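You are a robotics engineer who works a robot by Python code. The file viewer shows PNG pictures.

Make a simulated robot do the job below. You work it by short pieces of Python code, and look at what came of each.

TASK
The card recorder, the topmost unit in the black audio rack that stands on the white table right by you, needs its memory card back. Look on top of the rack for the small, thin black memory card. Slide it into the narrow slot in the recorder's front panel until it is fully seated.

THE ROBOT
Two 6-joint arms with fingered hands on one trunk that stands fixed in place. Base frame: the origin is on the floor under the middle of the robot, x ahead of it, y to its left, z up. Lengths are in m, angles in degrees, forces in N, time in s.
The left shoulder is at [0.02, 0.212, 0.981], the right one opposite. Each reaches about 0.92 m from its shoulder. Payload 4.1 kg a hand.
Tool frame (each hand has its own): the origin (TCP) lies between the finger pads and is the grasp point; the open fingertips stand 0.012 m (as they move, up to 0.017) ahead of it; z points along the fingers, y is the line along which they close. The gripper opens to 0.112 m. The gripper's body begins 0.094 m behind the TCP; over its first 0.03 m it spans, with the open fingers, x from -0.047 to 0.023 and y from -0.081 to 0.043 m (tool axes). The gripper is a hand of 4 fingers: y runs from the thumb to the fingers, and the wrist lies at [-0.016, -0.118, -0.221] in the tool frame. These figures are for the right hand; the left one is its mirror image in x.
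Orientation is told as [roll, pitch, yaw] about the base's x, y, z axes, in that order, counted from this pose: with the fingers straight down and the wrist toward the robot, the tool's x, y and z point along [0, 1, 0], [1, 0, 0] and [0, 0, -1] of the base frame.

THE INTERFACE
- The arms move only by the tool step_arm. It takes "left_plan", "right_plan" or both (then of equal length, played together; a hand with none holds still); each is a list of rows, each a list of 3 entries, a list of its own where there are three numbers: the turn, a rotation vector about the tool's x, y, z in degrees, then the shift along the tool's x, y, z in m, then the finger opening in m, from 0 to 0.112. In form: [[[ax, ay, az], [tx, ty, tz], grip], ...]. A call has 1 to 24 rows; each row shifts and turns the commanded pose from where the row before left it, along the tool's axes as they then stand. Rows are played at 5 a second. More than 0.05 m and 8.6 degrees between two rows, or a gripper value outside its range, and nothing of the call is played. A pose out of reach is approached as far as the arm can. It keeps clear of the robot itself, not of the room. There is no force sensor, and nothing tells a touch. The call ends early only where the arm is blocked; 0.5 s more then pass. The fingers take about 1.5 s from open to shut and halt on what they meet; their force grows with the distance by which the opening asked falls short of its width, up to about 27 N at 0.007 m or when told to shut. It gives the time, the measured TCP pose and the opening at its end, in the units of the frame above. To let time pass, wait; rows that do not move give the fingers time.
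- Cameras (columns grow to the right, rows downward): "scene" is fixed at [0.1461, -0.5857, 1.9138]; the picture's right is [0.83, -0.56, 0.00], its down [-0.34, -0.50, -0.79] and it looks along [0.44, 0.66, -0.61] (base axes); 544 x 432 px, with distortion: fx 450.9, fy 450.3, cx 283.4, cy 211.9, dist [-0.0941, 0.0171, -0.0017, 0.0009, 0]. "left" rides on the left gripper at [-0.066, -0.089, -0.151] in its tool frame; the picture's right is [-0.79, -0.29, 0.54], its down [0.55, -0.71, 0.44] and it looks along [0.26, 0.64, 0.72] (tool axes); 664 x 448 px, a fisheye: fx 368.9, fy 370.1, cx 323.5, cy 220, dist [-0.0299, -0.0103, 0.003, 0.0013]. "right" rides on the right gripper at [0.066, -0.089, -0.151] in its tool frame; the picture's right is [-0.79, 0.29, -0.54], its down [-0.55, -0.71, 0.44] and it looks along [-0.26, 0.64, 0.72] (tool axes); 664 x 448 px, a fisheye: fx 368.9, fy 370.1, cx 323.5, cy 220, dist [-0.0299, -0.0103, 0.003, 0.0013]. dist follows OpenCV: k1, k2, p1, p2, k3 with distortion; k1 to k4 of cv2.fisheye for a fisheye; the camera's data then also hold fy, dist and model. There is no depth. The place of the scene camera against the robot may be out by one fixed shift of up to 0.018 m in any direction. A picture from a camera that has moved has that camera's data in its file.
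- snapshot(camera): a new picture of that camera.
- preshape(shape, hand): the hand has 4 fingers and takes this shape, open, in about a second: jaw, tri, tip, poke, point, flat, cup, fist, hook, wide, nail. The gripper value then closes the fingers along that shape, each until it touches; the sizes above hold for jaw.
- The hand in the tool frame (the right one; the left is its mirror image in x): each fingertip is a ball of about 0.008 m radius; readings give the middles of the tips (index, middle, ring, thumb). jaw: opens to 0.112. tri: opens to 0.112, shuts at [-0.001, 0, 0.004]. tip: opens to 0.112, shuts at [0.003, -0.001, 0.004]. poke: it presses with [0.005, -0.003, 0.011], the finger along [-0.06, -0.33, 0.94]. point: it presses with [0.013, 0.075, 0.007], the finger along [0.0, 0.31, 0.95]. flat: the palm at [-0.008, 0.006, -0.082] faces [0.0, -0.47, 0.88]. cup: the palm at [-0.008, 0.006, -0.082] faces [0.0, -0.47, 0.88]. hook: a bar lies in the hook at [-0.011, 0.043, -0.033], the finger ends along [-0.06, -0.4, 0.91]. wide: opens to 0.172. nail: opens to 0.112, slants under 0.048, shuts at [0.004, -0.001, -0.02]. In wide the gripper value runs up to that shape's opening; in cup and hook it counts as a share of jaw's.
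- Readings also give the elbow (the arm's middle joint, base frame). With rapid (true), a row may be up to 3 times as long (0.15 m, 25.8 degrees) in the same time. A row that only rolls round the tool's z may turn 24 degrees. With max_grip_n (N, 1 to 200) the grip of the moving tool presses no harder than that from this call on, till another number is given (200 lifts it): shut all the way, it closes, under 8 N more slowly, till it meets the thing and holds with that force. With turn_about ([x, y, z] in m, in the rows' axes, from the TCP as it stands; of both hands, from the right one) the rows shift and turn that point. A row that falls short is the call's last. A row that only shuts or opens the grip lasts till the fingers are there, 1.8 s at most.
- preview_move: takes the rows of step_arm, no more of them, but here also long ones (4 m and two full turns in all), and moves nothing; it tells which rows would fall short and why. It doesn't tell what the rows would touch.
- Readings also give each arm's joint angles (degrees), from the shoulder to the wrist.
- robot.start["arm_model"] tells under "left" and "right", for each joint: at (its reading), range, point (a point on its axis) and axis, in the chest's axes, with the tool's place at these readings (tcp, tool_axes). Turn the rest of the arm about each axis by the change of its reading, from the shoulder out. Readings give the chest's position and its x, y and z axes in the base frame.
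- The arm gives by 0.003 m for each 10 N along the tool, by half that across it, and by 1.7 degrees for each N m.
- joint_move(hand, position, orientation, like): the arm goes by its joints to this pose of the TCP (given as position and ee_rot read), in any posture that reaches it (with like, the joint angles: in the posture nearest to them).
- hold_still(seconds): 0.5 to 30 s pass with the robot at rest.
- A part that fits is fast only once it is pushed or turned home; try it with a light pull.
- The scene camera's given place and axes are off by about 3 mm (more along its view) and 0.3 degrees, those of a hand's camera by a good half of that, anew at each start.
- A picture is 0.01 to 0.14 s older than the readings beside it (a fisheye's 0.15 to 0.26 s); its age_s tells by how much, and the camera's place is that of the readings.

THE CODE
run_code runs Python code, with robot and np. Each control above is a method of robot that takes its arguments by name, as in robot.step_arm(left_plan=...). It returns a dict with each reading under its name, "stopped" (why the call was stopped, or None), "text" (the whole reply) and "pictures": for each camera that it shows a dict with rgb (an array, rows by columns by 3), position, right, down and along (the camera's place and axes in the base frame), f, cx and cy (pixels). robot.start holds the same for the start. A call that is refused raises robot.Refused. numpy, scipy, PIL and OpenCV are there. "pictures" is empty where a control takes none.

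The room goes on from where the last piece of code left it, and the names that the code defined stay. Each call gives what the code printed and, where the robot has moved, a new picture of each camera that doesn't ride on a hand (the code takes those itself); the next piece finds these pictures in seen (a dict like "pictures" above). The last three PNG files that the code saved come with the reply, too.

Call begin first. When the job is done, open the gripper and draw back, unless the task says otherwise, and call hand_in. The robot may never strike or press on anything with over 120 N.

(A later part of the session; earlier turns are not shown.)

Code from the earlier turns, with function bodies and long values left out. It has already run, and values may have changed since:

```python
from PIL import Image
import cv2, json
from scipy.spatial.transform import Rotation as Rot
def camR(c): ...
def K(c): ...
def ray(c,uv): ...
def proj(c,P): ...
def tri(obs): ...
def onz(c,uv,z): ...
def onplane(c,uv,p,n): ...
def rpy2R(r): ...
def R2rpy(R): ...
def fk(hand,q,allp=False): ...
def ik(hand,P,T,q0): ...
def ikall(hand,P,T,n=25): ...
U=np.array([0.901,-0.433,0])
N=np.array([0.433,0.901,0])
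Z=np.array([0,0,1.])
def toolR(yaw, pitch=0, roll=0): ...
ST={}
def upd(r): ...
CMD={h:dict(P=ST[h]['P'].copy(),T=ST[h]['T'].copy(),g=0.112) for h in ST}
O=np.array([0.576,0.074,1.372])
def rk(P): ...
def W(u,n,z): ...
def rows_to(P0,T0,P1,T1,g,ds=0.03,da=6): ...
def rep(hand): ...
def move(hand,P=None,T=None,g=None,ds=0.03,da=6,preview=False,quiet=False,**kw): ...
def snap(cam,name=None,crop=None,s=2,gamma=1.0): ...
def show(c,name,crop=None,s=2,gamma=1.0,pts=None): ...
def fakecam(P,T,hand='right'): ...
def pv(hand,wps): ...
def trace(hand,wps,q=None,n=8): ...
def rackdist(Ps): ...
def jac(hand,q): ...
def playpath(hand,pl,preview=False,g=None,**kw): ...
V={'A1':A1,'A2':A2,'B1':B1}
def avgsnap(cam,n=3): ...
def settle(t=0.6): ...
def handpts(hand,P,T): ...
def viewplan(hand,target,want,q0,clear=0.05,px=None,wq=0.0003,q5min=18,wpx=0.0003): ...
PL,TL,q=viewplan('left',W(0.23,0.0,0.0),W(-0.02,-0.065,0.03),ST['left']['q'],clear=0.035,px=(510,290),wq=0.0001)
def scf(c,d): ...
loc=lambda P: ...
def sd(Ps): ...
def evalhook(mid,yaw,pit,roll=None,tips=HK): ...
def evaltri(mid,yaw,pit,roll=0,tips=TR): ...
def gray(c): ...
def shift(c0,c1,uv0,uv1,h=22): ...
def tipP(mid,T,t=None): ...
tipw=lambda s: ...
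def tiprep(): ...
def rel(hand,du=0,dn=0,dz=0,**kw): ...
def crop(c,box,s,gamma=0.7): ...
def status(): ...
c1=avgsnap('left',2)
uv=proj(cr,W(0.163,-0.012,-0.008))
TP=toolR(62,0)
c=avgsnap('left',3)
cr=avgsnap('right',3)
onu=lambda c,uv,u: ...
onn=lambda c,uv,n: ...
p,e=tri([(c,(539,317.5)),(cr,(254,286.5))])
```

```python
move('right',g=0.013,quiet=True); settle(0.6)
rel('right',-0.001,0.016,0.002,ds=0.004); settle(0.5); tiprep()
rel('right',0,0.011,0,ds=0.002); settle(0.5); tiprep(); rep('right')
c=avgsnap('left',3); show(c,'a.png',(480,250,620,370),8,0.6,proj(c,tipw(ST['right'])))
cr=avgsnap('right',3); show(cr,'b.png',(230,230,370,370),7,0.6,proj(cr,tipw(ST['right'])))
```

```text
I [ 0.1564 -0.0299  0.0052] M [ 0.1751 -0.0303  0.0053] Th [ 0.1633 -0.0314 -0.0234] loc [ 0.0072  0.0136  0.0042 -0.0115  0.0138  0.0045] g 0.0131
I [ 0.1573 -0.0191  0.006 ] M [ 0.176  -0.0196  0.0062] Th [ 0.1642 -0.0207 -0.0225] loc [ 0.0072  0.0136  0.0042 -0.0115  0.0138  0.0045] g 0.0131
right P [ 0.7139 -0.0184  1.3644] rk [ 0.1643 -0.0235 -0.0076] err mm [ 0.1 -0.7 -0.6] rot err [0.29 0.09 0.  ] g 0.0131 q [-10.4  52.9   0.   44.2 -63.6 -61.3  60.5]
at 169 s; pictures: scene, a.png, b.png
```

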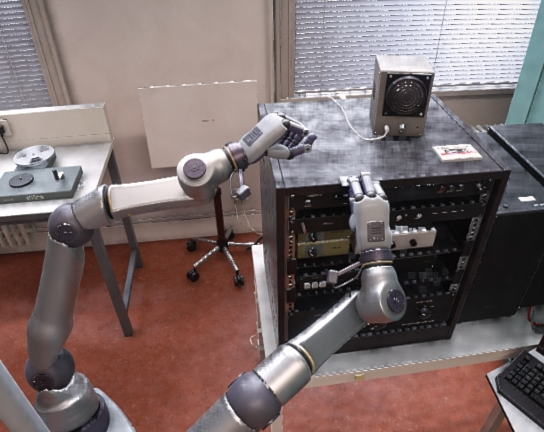

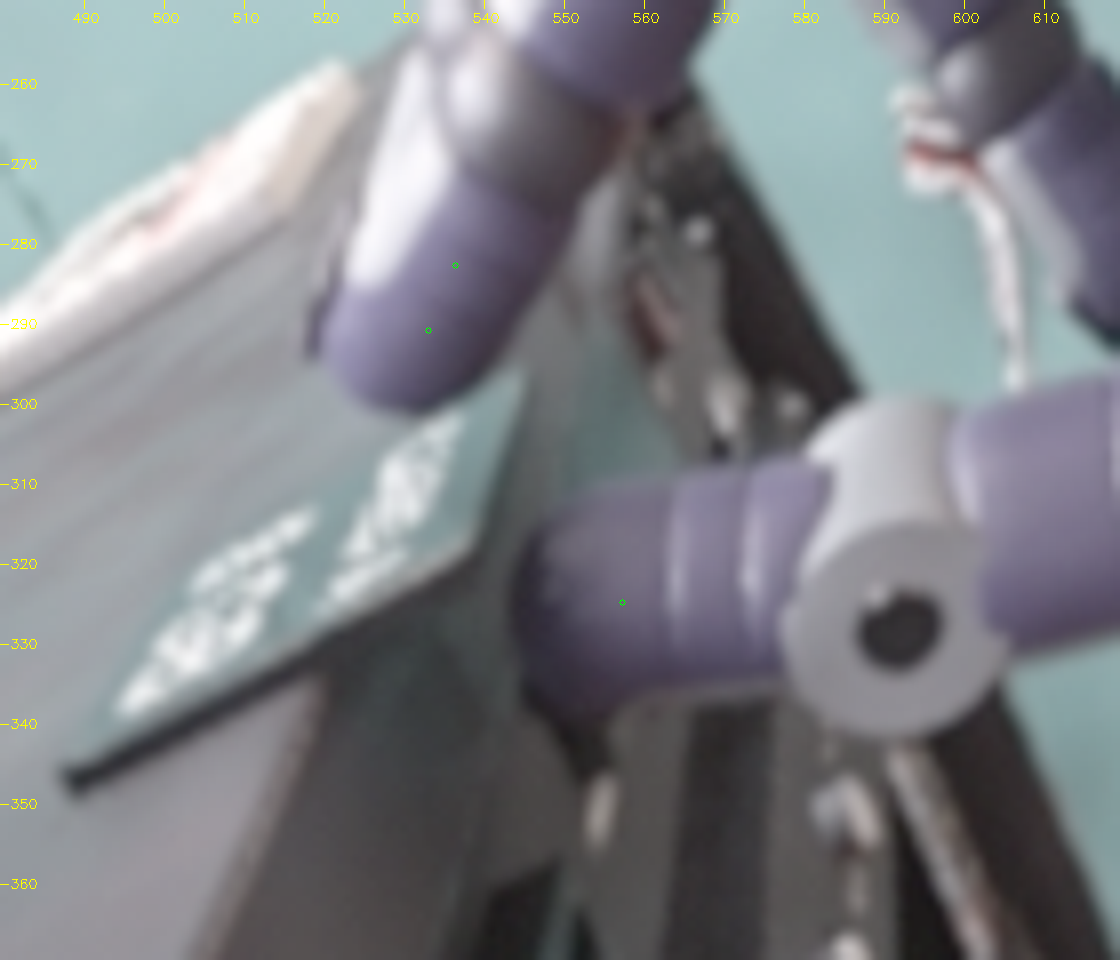

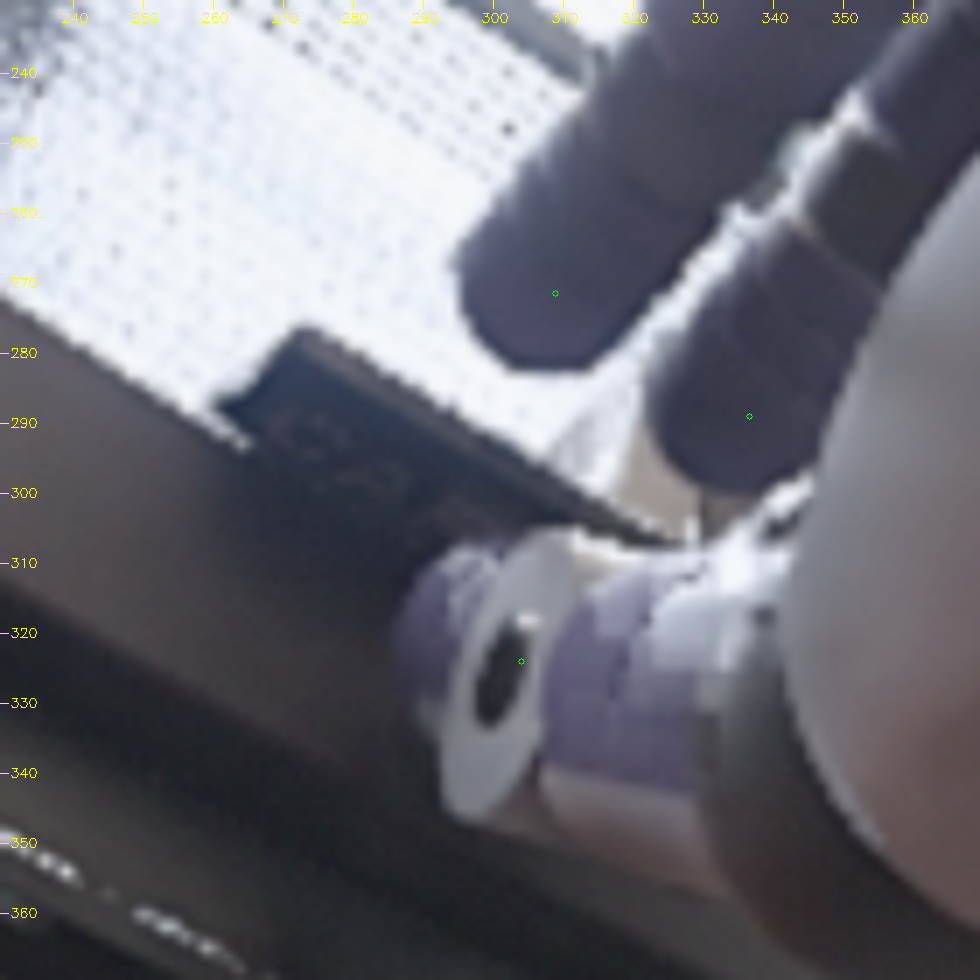

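```python
print('index',onu(c,(532,289.3),0.1573),'thumb',onu(c,(556.7,324),0.1642))
print('card rear-left top',onu(c,(539,317.5),0.140),'rear-right top',onu(c,(545,295),0.183),'face top',onu(c,(520.5,335),0.140))
print('right cam corner',rk(onz(cr,(273,276),1.365)),onn(cr,(273,276),-0.0195))
rel('right',-0.003,0.0065,0,ds=0.0015); settle(0.5); tiprep(); rep('right')
c=avgsnap('left',3); show(c,'a.png',(480,260,600,360),9,0.55,proj(c,tipw(ST['right'])))
cr=avgsnap('right',3); show(cr,'b.png',(230,230,370,370),7,0.6,proj(cr,tipw(ST['right'])))
```

```text
index [ 0.1572 -0.019   0.0072] thumb [ 0.1641 -0.0206 -0.0217]
card rear-left top [ 0.1399 -0.0185 -0.0059] rear-right top [ 0.1829 -0.0191 -0.0052] face top [ 0.1399 -0.0041 -0.0094]
right cam corner [ 0.141  -0.0172 -0.007 ] [ 0.1403 -0.0195 -0.0083]
I [ 0.1544 -0.0139  0.0066] M [ 0.1731 -0.0144  0.0068] Th [ 0.1633 -0.0138 -0.0226] loc [ 0.0072  0.0136  0.0042 -0.0115  0.0138  0.0045] g 0.012
right P [ 0.7135 -0.0125  1.365 ] rk [ 0.1613 -0.0184 -0.007 ] err mm [-0.4 -1.9 -0. ] rot err [ 0.25  0.17 -0.1 ] g 0.012 q [-10.9  53.2   0.   44.  -63.5 -60.7  60.3]
at 171 s; pictures: scene, a.png, b.png
```

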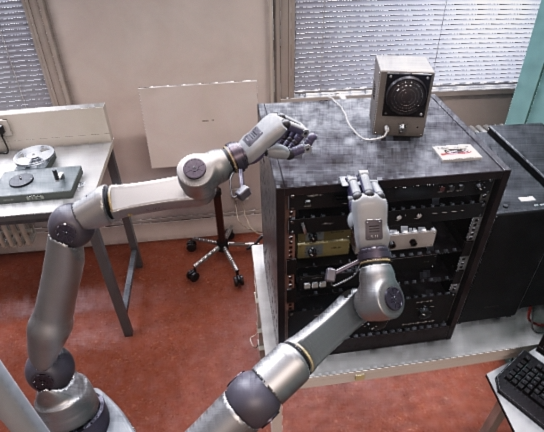

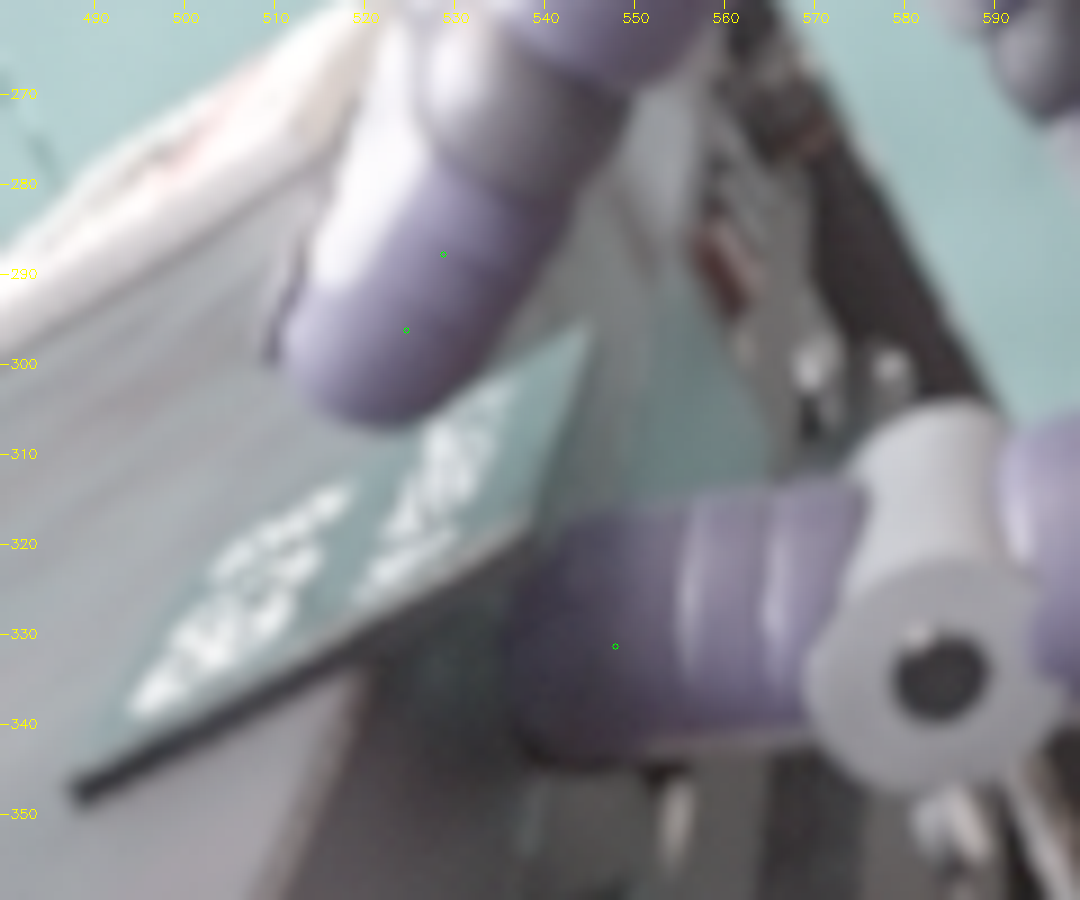

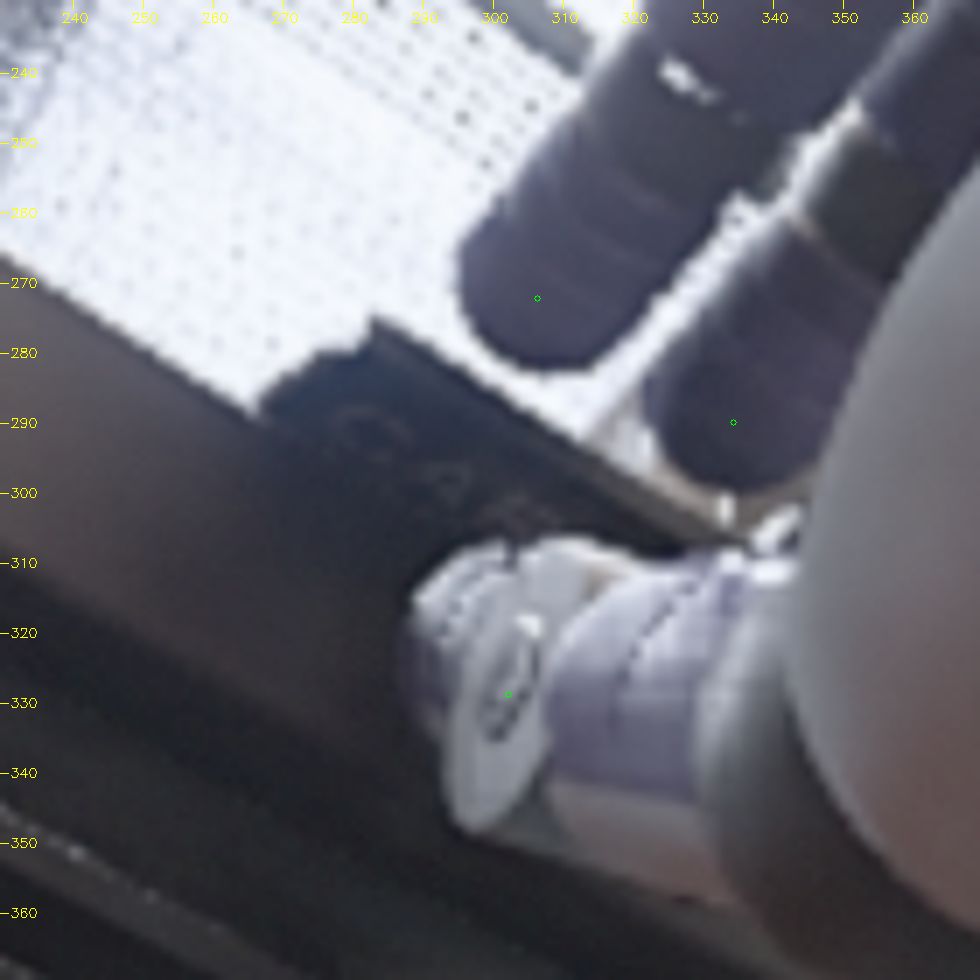

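```python
print(ST['right']['tips'])
print('index',onu(c,(523.5,295),0.1544),'thumb',onu(c,(548,330),0.1625))
rel('right',0,-0.0005,0); settle(0.5); print(ST['right']['tips']); rep('right')
r=move('right',g=0.0,max_grip_n=6,quiet=True); settle(1.0); print(ST['right']['tips']); rep('right')
c=avgsnap('left',3); show(c,'a.png',(480,260,600,360),9,0.55,proj(c,tipw(ST['right'])))
cr=avgsnap('right',3); show(cr,'b.png',(230,230,370,370),7,0.6,proj(cr,tipw(ST['right'])))
```

```text
[[ 0.0072  0.0136  0.0042]
 [-0.0115  0.0138  0.0045]
 [-0.0262 -0.0219 -0.0444]
 [-0.0018 -0.0156  0.0046]]
index [ 0.1543 -0.0137  0.0077] thumb [ 0.1624 -0.0145 -0.0216]
[[ 0.0072  0.0136  0.0042]
 [-0.0115  0.0138  0.0045]
 [-0.0262 -0.0219 -0.0444]
 [ 0.0004 -0.0153  0.0028]]
right P [ 0.7134 -0.0119  1.3654] rk [ 0.161  -0.0179 -0.0066] err mm [-0.3 -0.9  0.4] rot err [0.23 0.19 0.1 ] g 0.0127 q [-11.   52.9   0.   44.5 -63.3 -60.7  60. ]
[[ 0.0062  0.0078  0.0049]
 [-0.0104  0.0068  0.0042]
 [-0.0274 -0.0247 -0.0618]
 [ 0.0001 -0.0087  0.0035]]
right P [ 0.713  -0.0114  1.3654] rk [ 0.1604 -0.0176 -0.0066] err mm [-0.7 -0.4  0.4] rot err [0.27 0.13 0.  ] g 0.0002 q [-11.   52.9   0.   44.7 -63.2 -60.8  59.8]
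at 174 s; pictures: scene, a.png, b.png
```

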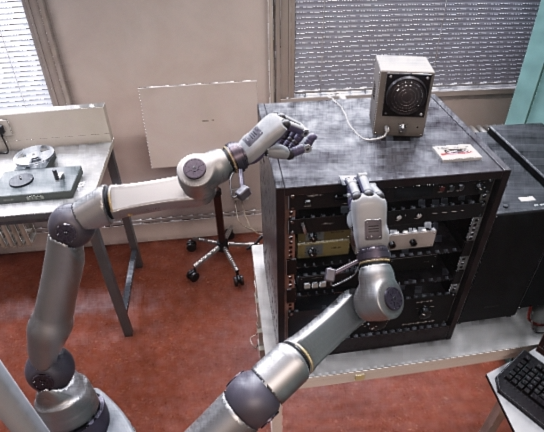

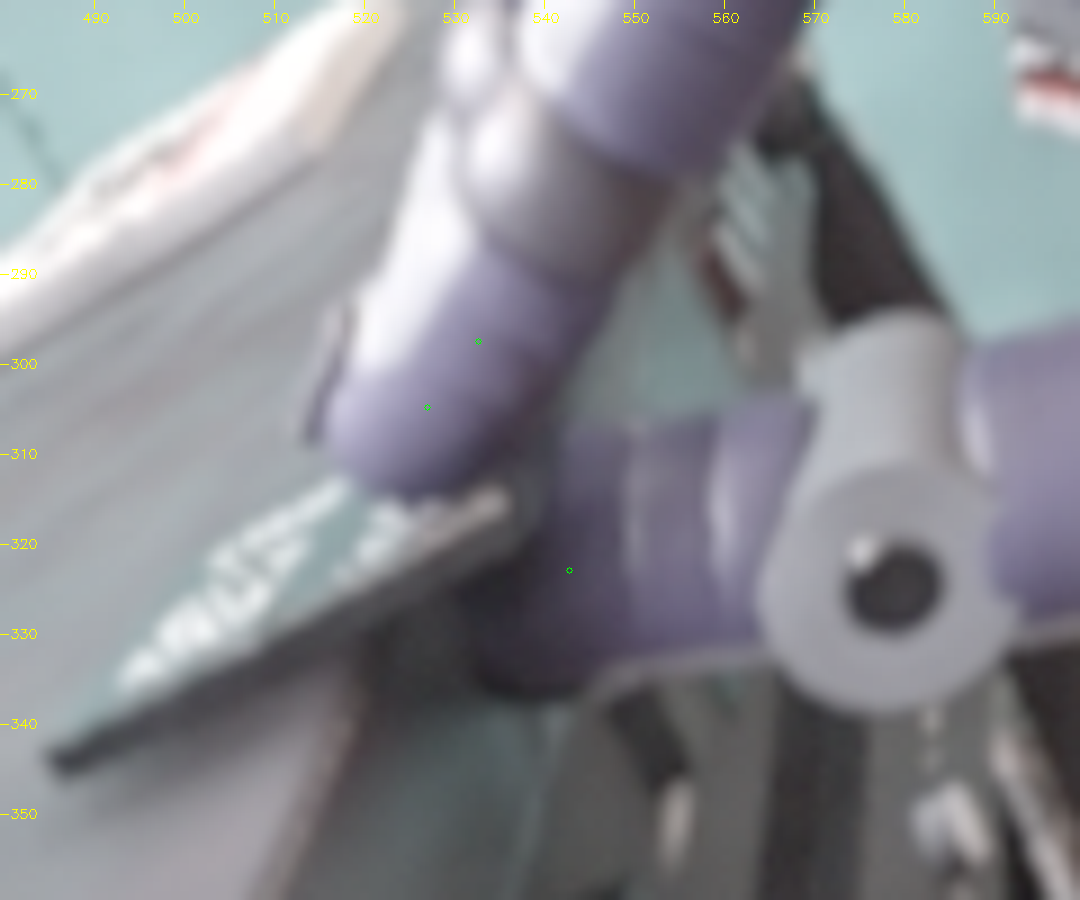

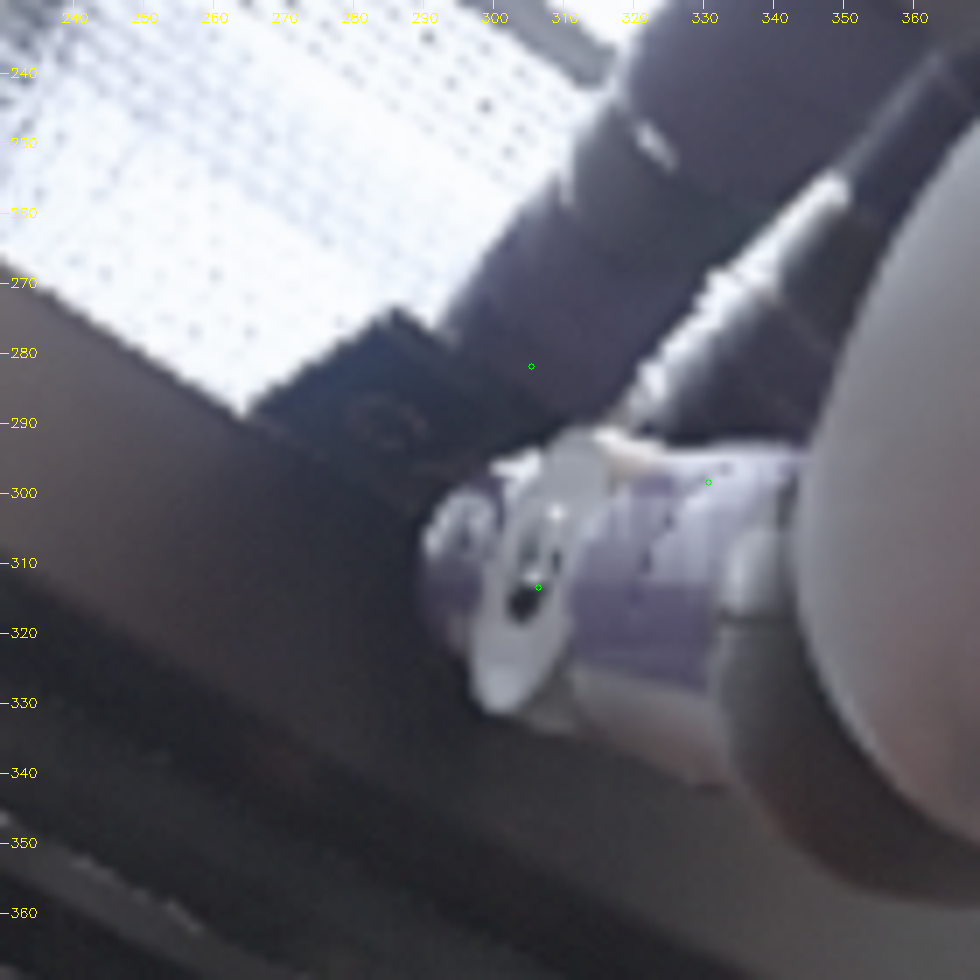

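```python
rel('right',0,-0.001,0.005,ds=0.001); settle(0.8); print(ST['right']['tips']); rep('right')
c=avgsnap('left',3); show(c,'a.png',(470,250,590,360),9,0.55,proj(c,tipw(ST['right'])))
cr=avgsnap('right',3); show(cr,'b.png',(230,230,370,370),7,0.6,proj(cr,tipw(ST['right'])))
```

```text
[[ 0.0062  0.0078  0.0049]
 [-0.0108  0.0064  0.0043]
 [-0.0278 -0.024  -0.0635]
 [ 0.0001 -0.0087  0.0035]]
right P [ 0.712  -0.0108  1.3694] rk [ 0.1593 -0.0175 -0.0026] err mm [-1.3  1.1 -0.6] rot err [0.28 0.1  0.1 ] g 0.0002 q [-11.2  52.9   0.   43.8 -63.5 -60.3  60.6]
at 177 s; pictures: scene, a.png, b.png
```

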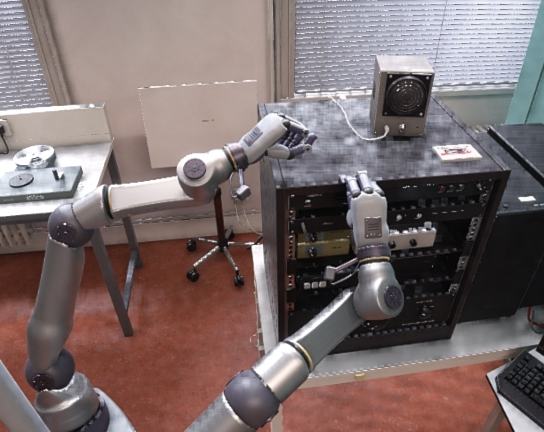

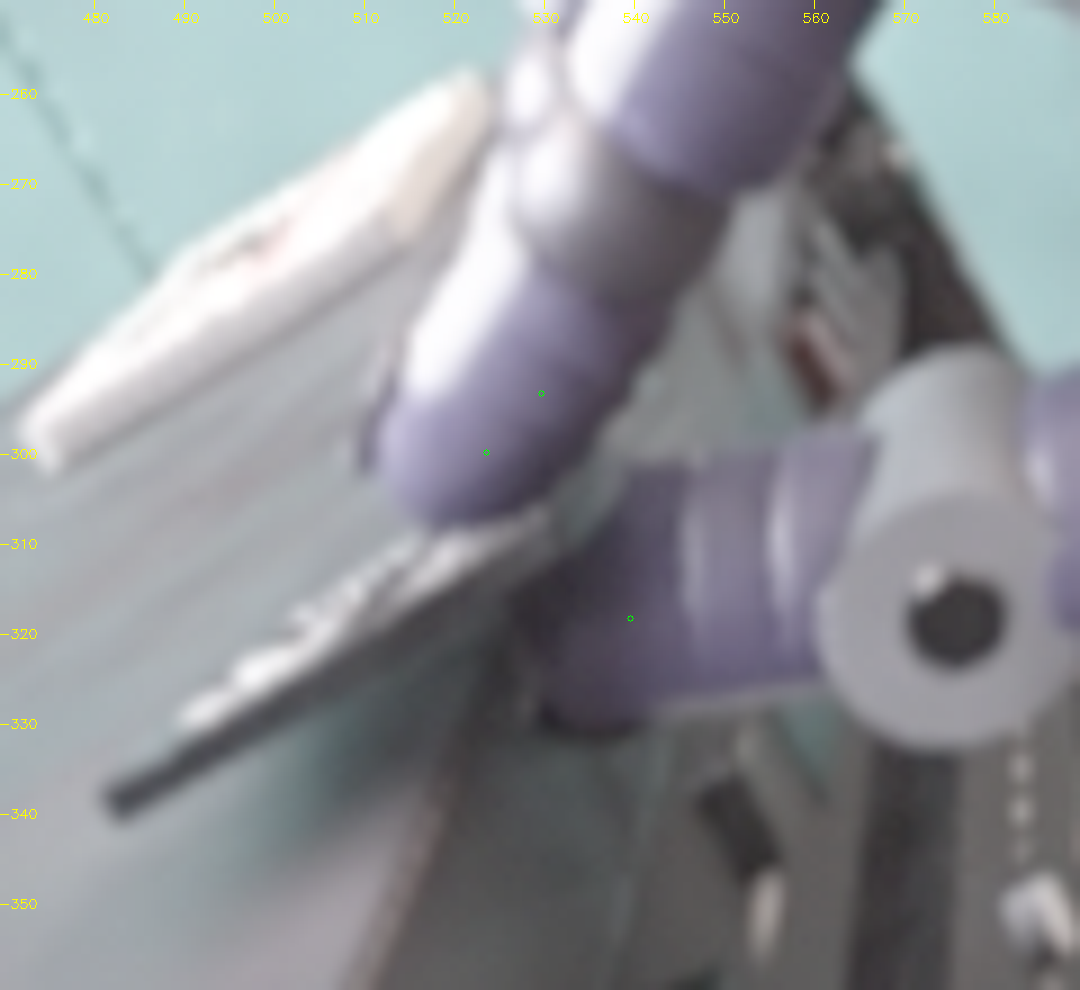

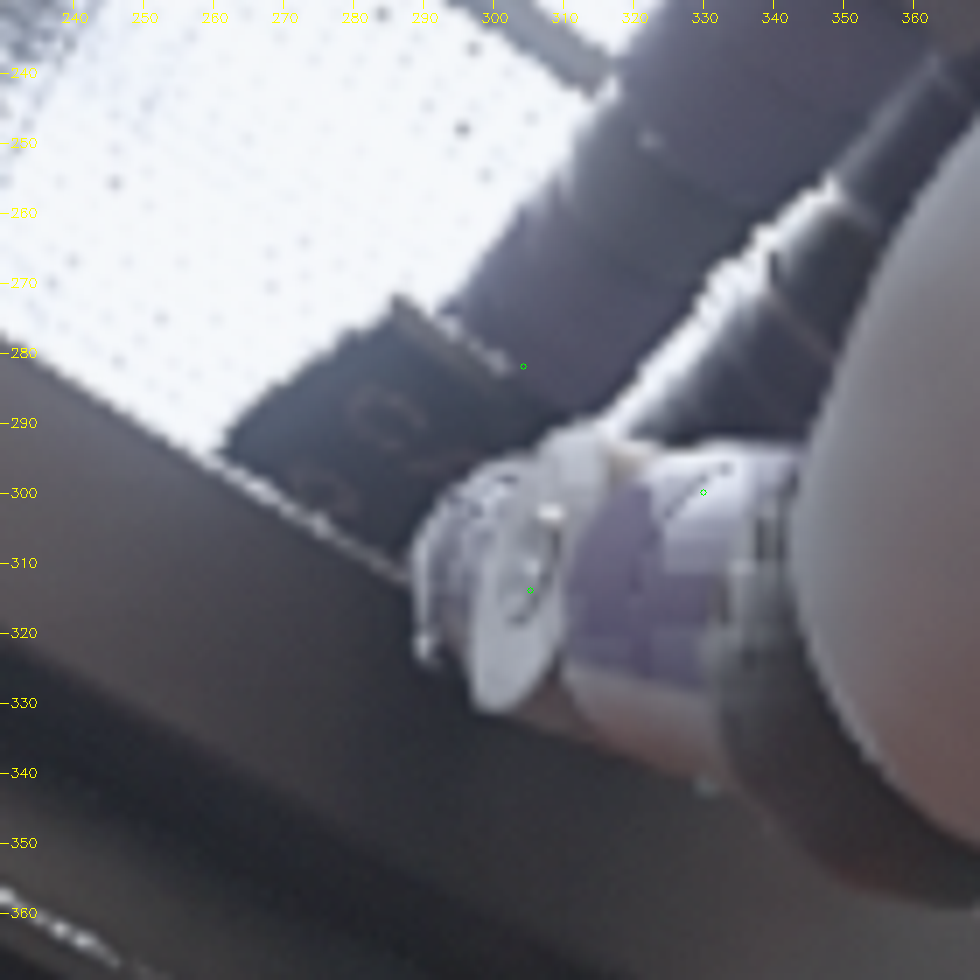

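```python
ims=[crop(c,(470,290,550,350),7,0.55)]
settle(3.0); c=avgsnap('left',2); ims.append(crop(c,(470,290,550,350),7,0.55)); print(ST['right']['tips'])
rel('right',0,-0.012,0.002,ds=0.002); settle(1.0); c=avgsnap('left',2); ims.append(crop(c,(485,280,565,340),7,0.55)); print(ST['right']['tips'])
cr=avgsnap('right',2); ims.append(crop(cr,(250,265,330,325),7,0.6))
Image.fromarray(np.vstack([np.hstack(ims[:2]),np.hstack(ims[2:])])).save('a.png')
```

```text
[[ 0.0068  0.0068  0.0041]
 [-0.0108  0.0064  0.0043]
 [-0.0278 -0.024  -0.0635]
 [ 0.0001 -0.0087  0.0035]]
[[ 0.007   0.008   0.0039]
 [-0.0108  0.0064  0.0043]
 [-0.0278 -0.024  -0.0635]
 [-0.0002 -0.0092  0.0042]]
at 182 s; pictures: scene, a.png
```

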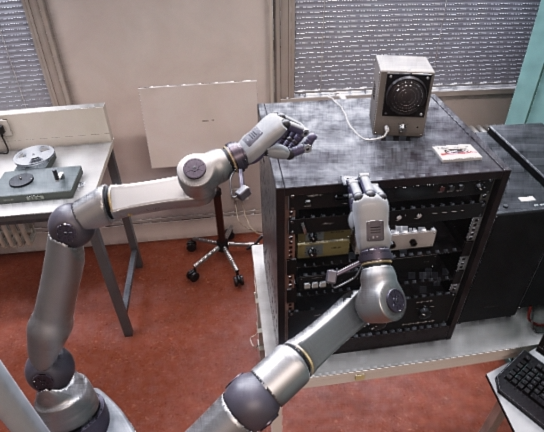

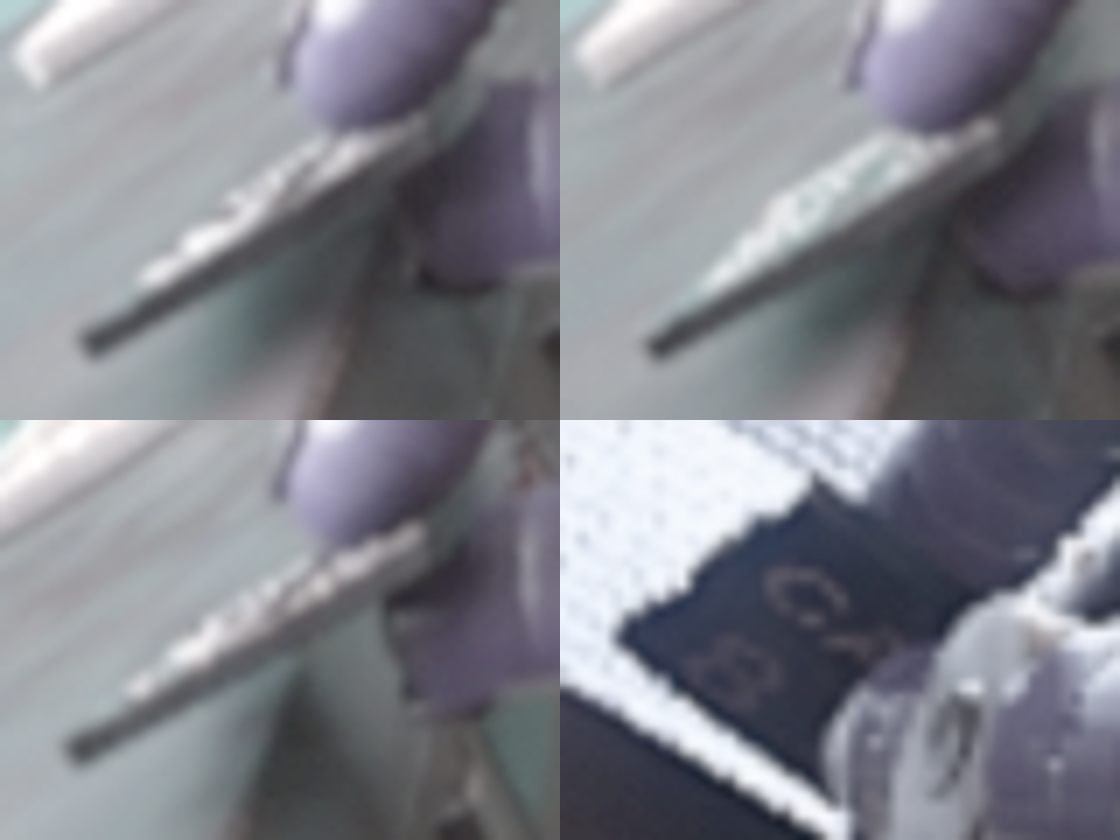

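```python
def rectify(c,n,u0,u1,z0,z1,s=16000,gamma=0.55,grid=True):
    us=np.arange(u0,u1,1/s); zs=np.arange(z1,z0,-1/s); uu,zz=np.meshgrid(us,zs)
    P=O+uu[...,None]*U+n*N+zz[...,None]*Z
    m=proj(c,P.reshape(-1,3)).reshape(P.shape[0],P.shape[1],2).astype(np.float32)
    a=(255*(c['rgb']/255.)**gamma).astype(np.uint8)
    im=cv2.remap(a,m[...,0],m[...,1],cv2.INTER_CUBIC)
    if grid:
        for u in np.arange(np.ceil(u0*200)/200,u1,0.005):
            X=int((u-u0)*s); cv2.line(im,(X,0),(X,8),(255,255,0),1); cv2.putText(im,'%d'%round(u*1000),(X-12,22),0,0.4,(255,255,0),1)
        for z in np.arange(np.ceil(z0*200)/200,z1,0.005):
            Y=int((z1-z)*s); cv2.line(im,(0,Y),(8,Y),(255,255,0),1); cv2.putText(im,'%d'%round(z*1000),(10,Y+4),0,0.4,(255,255,0),1)
    return im
show(V['A7'],'a.png',(75,130,255,290),7,0.45)
Image.fromarray(np.vstack([rectify(V[k],0.001,0.12,0.195,-0.063,-0.040,gamma=0.45) for k in ('A7','A4','A8','A2')])).save('b.png')
for k in ('A7','A4','A8','A2'): print(k,rk(V[k]['position']))
```

```text
A7 [ 0.098  -0.0865 -0.0617]
A4 [ 0.1051 -0.1479 -0.0639]
A8 [ 0.0906 -0.1955 -0.0981]
A2 [ 0.103  -0.2498 -0.0865]
at 182 s; pictures: a.png, b.png
```

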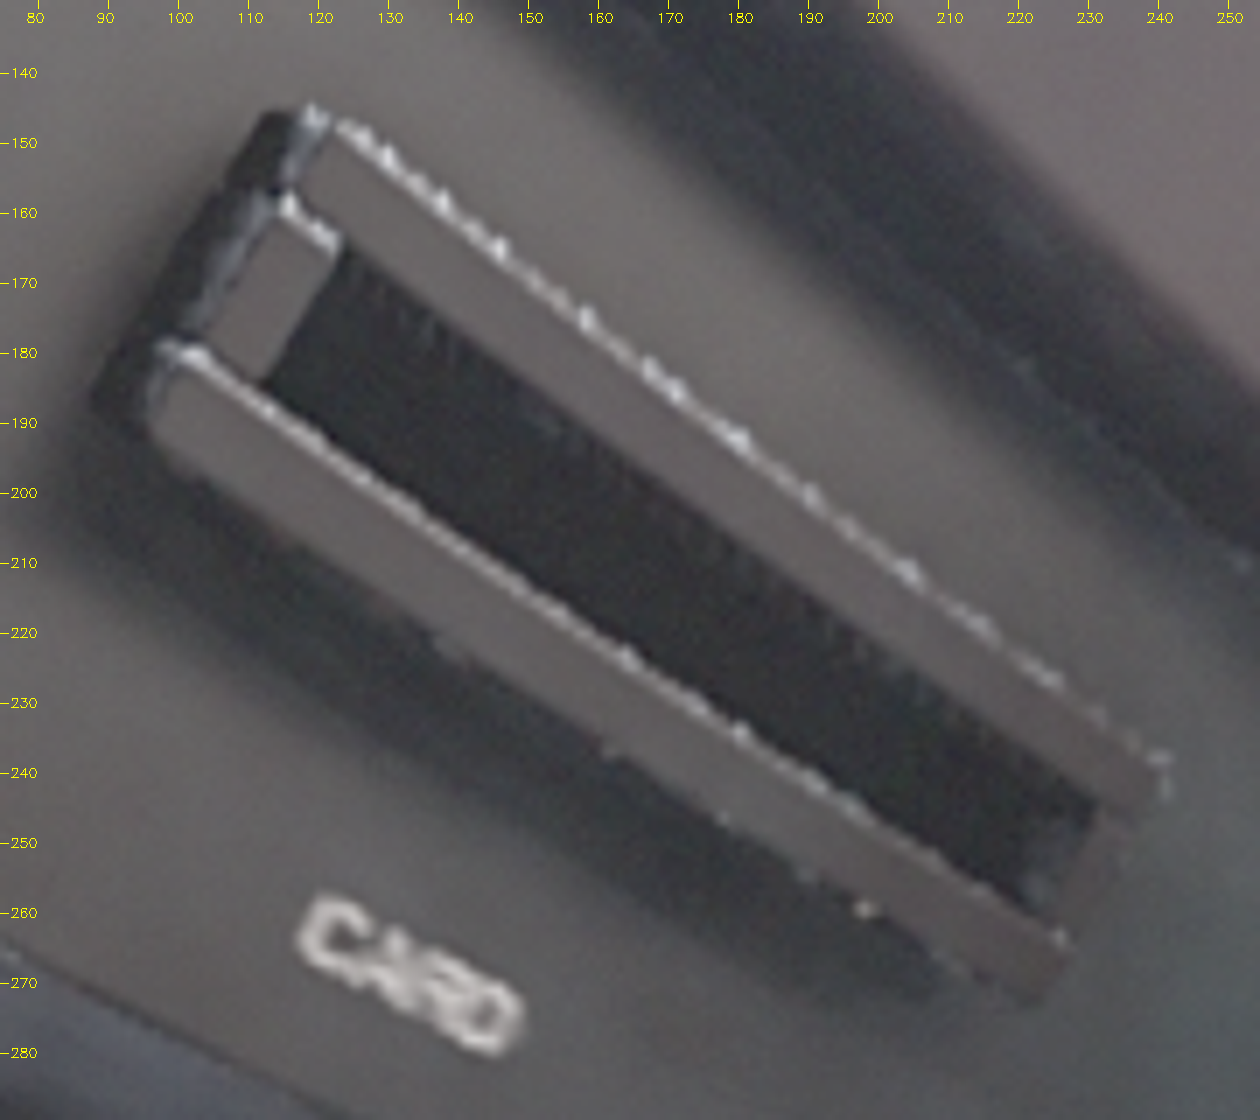

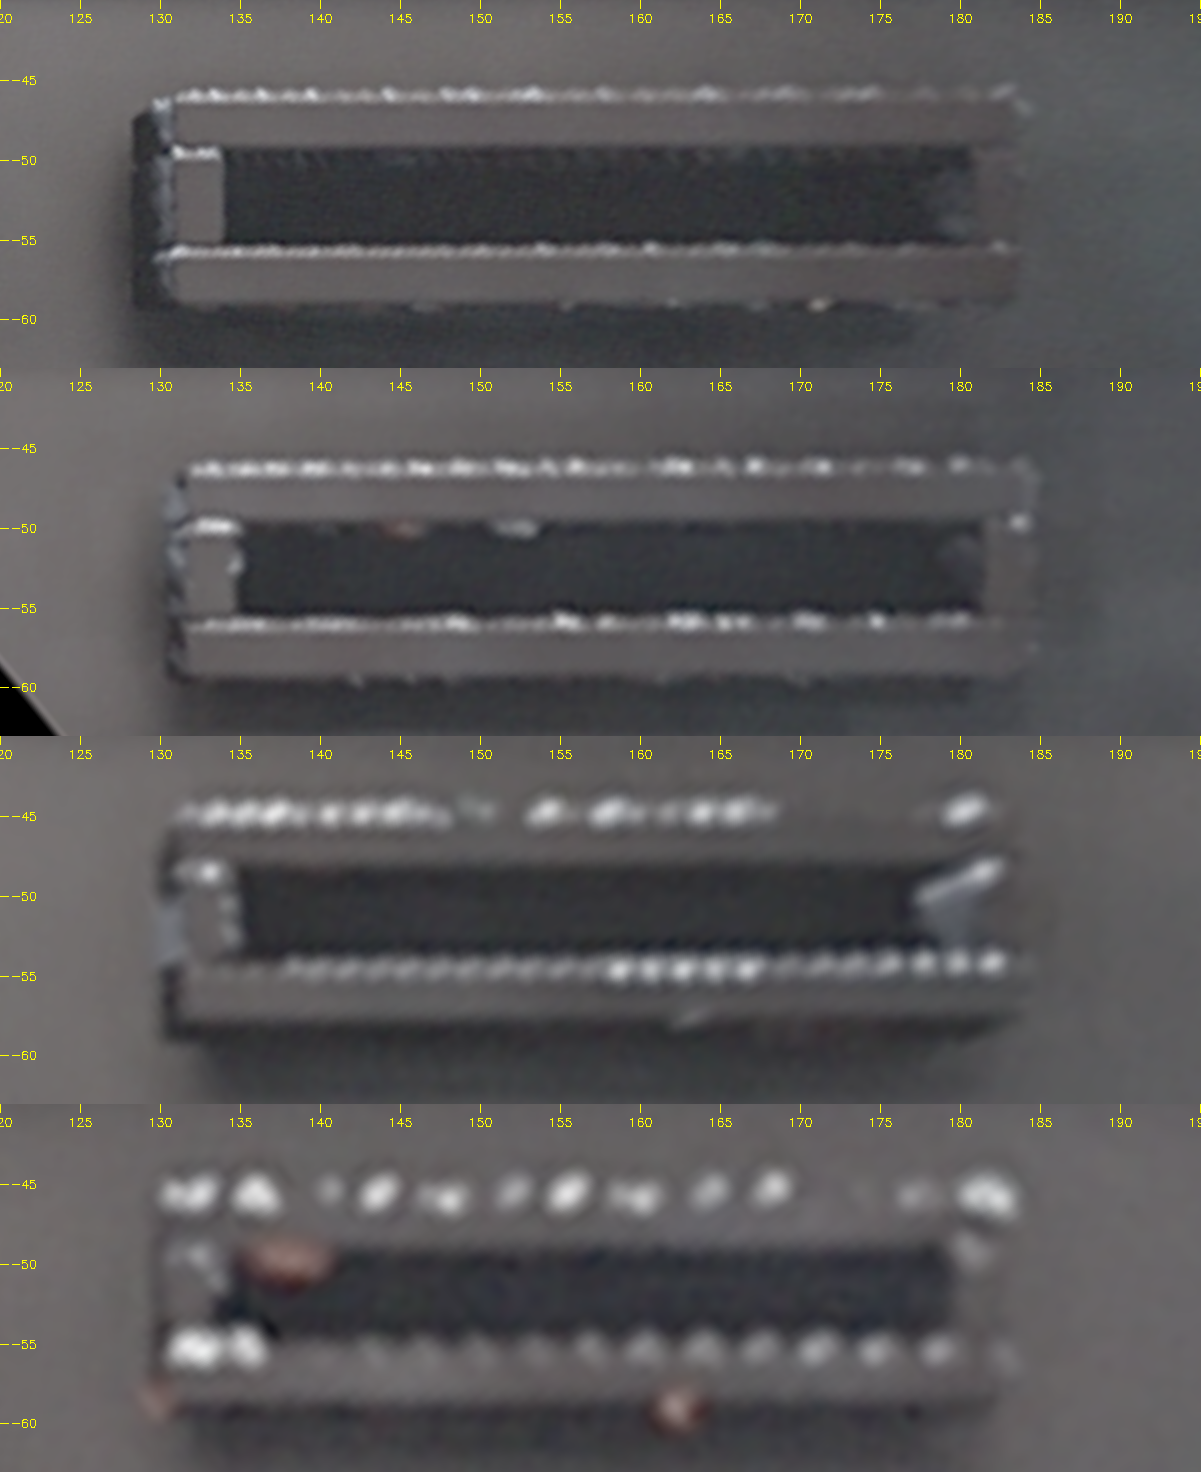

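```python
move('right',W(0.158,-0.062,0.0),ds=0.006,quiet=True)
move('right',W(0.158,-0.062,-0.053),ds=0.008); settle(0.6); print(ST['right']['tips'])
c=avgsnap('left',2); show(c,'a.png',(500,250,664,448),5,0.55)
slotc=W(0.1574,0.001,-0.0525)
for want,px in [(W(0.0,-0.06,-0.047),(520,280)),(W(-0.01,-0.065,-0.045),(540,300)),(W(0.0,-0.06,-0.047),(560,330))]:
  for q6 in (20,60):
    q0=np.array([-30,40,0,55,-125,30,q6]); 
    PL2,TL2,q=viewplan('left',W(0.157,-0.015,-0.052),want,q0,clear=0.03,px=px,wq=0.00005,wpx=0.0001)
    hp=rk(handpts('left',PL2,TL2)); print('   fist span',hp[:10].min(0),hp[:10].max(0))
```

```text
right P [ 0.6897 -0.0503  1.3166] rk [ 0.1563 -0.0628 -0.0554] err mm [-1.8 -0.  -2.4] rot err [ 0.29  0.08 -0.1 ] g 0.0002 q [ -6.8  44.4   0.   68.  -59.3 -71.6  47.8]
[[ 0.007   0.008   0.0039]
 [-0.0108  0.0064  0.0043]
 [-0.0278 -0.024  -0.0635]
 [-0.0002 -0.0092  0.0042]]
q [-40.  41.   0.  57. -67.  18. -69.] tcp [ 0.1805 -0.0794  0.0004] cam [-0.     -0.0605 -0.0473] uv [505. 264.] clear 0.044 z [0.8325 0.506  0.2241] y [ 0.547 -0.691 -0.472]
   fist span [ 0.0301 -0.188  -0.0696] [ 0.1987 -0.0493  0.056 ]
q [ -30.   35.    0.   61. -150.   18.   43.] tcp [ 0.1459 -0.0165  0.0602] cam [ 0.     -0.0637 -0.0481] uv [536. 183.] clear 0.03 z [0.6732 0.7169 0.1792] y [ 0.6885 -0.6966  0.2003]
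   fist span [-0.0073 -0.1199 -0.0081] [ 0.1765 -0.0044  0.117 ]
q [ -29.   33.    0.   64. -156.   18.   59.] tcp [ 0.1336 -0.0114  0.0625] cam [-0.0097 -0.0684 -0.0447] uv [551. 203.] clear 0.03 z [0.7015 0.705  0.1006] y [ 0.6409 -0.6866  0.3423]
   fist span [-0.0215 -0.1182 -0.0064] [0.1629 0.0092 0.1252]
q [ -29.   33.    0.   64. -156.   18.   59.] tcp [ 0.1335 -0.0112  0.0625] cam [-0.0097 -0.0685 -0.0446] uv [552. 203.] clear 0.03 z [0.7019 0.7049 0.0991] y [ 0.6403 -0.686   0.3446]
   fist span [-0.0216 -0.1181 -0.0064] [0.1629 0.0095 0.1253]
q [ -29.   35.    0.   61. -156.   18.   55.] tcp [ 0.1428 -0.014   0.063 ] cam [ 0.0003 -0.0661 -0.0476] uv [550. 196.] clear 0.03 z [0.6872 0.7106 0.149 ] y [ 0.6565 -0.6957  0.2903]
   fist span [-0.0117 -0.1195 -0.0081] [0.173  0.0029 0.1233]
q [ -29.   35.    0.   61. -156.   18.   55.] tcp [ 0.1428 -0.0138  0.063 ] cam [ 0.0003 -0.0663 -0.0475] uv [551. 196.] clear 0.03 z [0.6875 0.7106 0.1473] y [ 0.6559 -0.6953  0.2928]
   fist span [-0.0118 -0.1194 -0.0081] [0.173  0.0032 0.1234]
at 186 s; pictures: scene, a.png
```

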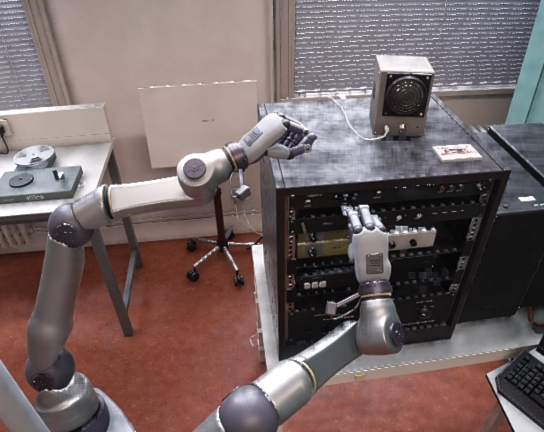

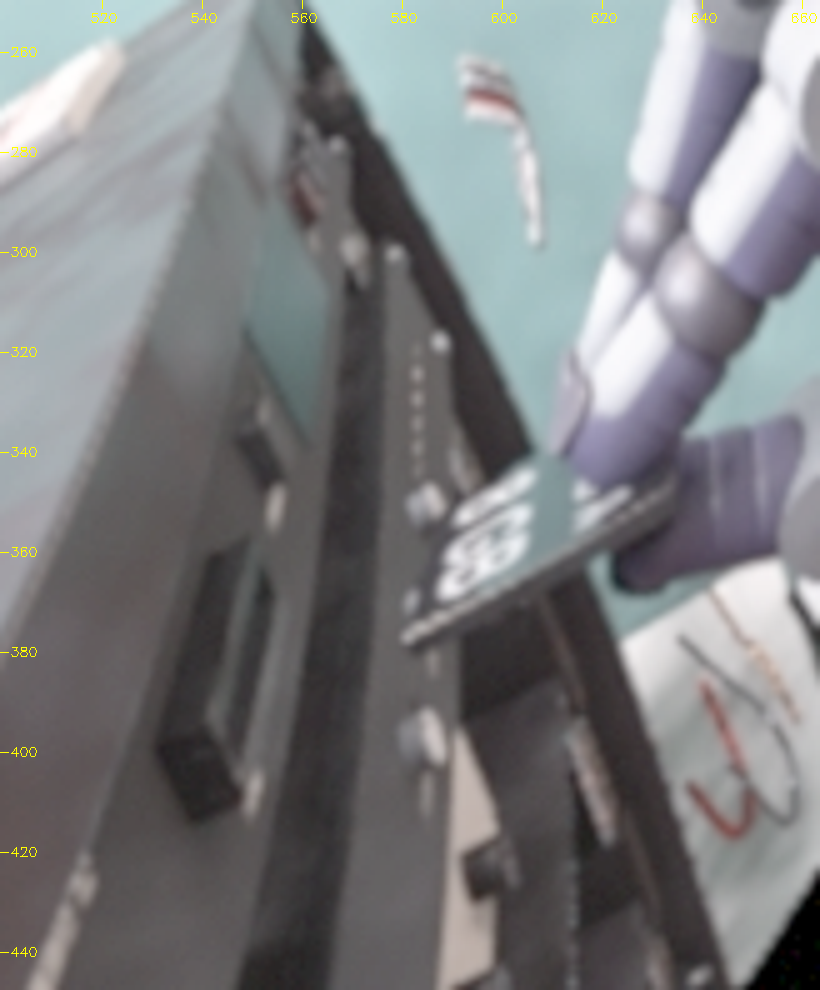

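```python
RH=np.array([[x,y,z] for x in (0.026,-0.01,-0.05) for y,z in ((0.01,0.012),(0.035,-0.015),(0.06,-0.04),(0.055,-0.08),(0.02,-0.12),(-0.03,-0.16),(-0.06,-0.08))]+[[0.08,-0.08,-0.151],[0.03,-0.06,-0.22]])
def fistpts(P,T):
    loc=np.array([[-x,y,z] for x in (0.031,-0.01,-0.052) for y,z in ((0.045,-0.013),(0.0,-0.013),(-0.03,-0.03),(0.05,-0.06),(0.04,-0.1),(-0.06,-0.08),(-0.08,-0.125),(0.0,-0.14))]+[[-0.066,-0.089,-0.151]])
    return P+loc@T.T
def lr(P,T):
    a=fistpts(P,T); d=9
    for n in (-0.07,-0.04,-0.01):
        b=W(0.157,n,-0.053)+RH@TP.T; d=min(d,np.linalg.norm(a[:,None]-b[None],axis=2).min())
    return d
for want,px in [(W(-0.04,-0.06,-0.04),(560,250)),(W(-0.03,-0.06,-0.035),(560,300))]:
    PL2,TL2,q=viewplan('left',W(0.157,-0.015,-0.052),want,np.array([-27,28,0,70,-140,30,70]),clear=0.03,px=px,wq=0.00005,wpx=0.0001)
    rv=Rot.from_matrix(TL.T@TL2).as_rotvec(); qq=ST['left']['q']
    for f in np.linspace(0,1,6):
        P=CMD['left']['P']*(1-f)+PL2*f; T=TL@Rot.from_rotvec(rv*f).as_matrix(); qq,e=ik('left',P,T,qq); _,_,pts=fk('left',qq,True)
        print('  ',np.round(qq),round(e,4),'rack %.3f cam %.3f wrist %.3f right %.3f'%(rackdist(fistpts(P,T)).min(),rackdist(fistpts(P,T))[-1],rackdist(pts[5:]).min(),lr(P,T)))
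```

```text
q [ -29.   28.    0.   70. -156.   18.   56.] tcp [ 0.1067 -0.0111  0.0656] cam [-0.0398 -0.063  -0.0396] uv [542. 175.] clear 0.03 z [0.7041 0.7005 0.1129] y [ 0.6518 -0.7015  0.287 ]
   [ -23.   23.    0.   72. -140.   19.  119.] 0.0 rack 0.049 cam 0.099 wrist 0.116 right 0.103
   [ -24.   24.    0.   71. -145.   20.  107.] 0.0 rack 0.040 cam 0.092 wrist 0.110 right 0.087
   [ -26.   25.    0.   71. -149.   20.   96.] 0.0 rack 0.034 cam 0.088 wrist 0.106 right 0.073
   [ -27.   26.    0.   71. -152.   20.   83.] 0.0 rack 0.031 cam 0.084 wrist 0.103 right 0.061
   [ -28.   27.    0.   70. -154.   19.   70.] 0.0 rack 0.029 cam 0.078 wrist 0.103 right 0.051
   [ -29.   28.    0.   70. -156.   18.   56.] 0.0 rack 0.030 cam 0.070 wrist 0.104 right 0.042
q [ -28.   29.    0.   67. -156.   18.   63.] tcp [ 0.1129 -0.0019  0.0707] cam [-0.0298 -0.0648 -0.034 ] uv [562. 186.] clear 0.03 z [0.7095 0.7018 0.0588] y [ 0.6275 -0.6678  0.3997]
   [ -23.   23.    0.   72. -140.   19.  119.] 0.0 rack 0.049 cam 0.099 wrist 0.116 right 0.103
   [ -24.   24.    0.   71. -144.   20.  108.] 0.0 rack 0.042 cam 0.091 wrist 0.110 right 0.089
   [ -26.   25.    0.   70. -147.   20.   97.] 0.0 rack 0.036 cam 0.086 wrist 0.104 right 0.076
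   [ -27.   27.    0.   69. -151.   20.   87.] 0.0 rack 0.032 cam 0.081 wrist 0.100 right 0.065
   [ -27.   28.    0.   68. -154.   19.   75.] 0.0 rack 0.030 cam 0.075 wrist 0.098 right 0.056
   [ -28.   29.    0.   67. -156.   18.   63.] 0.0 rack 0.030 cam 0.066 wrist 0.098 right 0.049
at 186 s; pictures: none, as the robot has not moved
```

```python
pv('left',[(PL2+0.003*Z,TL2)])
move('left',PL2+0.003*Z,TL2,ds=0.006,da=3); settle(0.6)
c=avgsnap('left',3); uv=proj(c,W(0.157,-0.025,-0.052)); print(uv,rk(c['position']))
show(c,'a.png',(uv[0]-80,uv[1]-75,min(664,uv[0]+80),uv[1]+75),7,0.55)
cr=avgsnap('right',3); show(cr,'b.png',(180,230,340,370),7,0.55)
```

```text
2 every row is in reach
left fingertips at the last pose, as now bent (base frame): [[0.626, 0.024, 1.43], [0.621, 0.032, 1.444], [0.61, 0.039, 1.456], [0.665, -0.011, 1.431]]
left P [0.6771 0.0234 1.446 ] rk [ 0.113  -0.0018  0.074 ] err mm [0.2 0.  0.3] rot err [ 0.21 -0.15  0.04] g 0.0 q [ -28.4   29.3    0.    66.3 -154.8   17.6   61.9]
[566.1539 163.9386] [-0.0283 -0.0647 -0.0293]
at 192 s; pictures: scene, a.png, b.png
```

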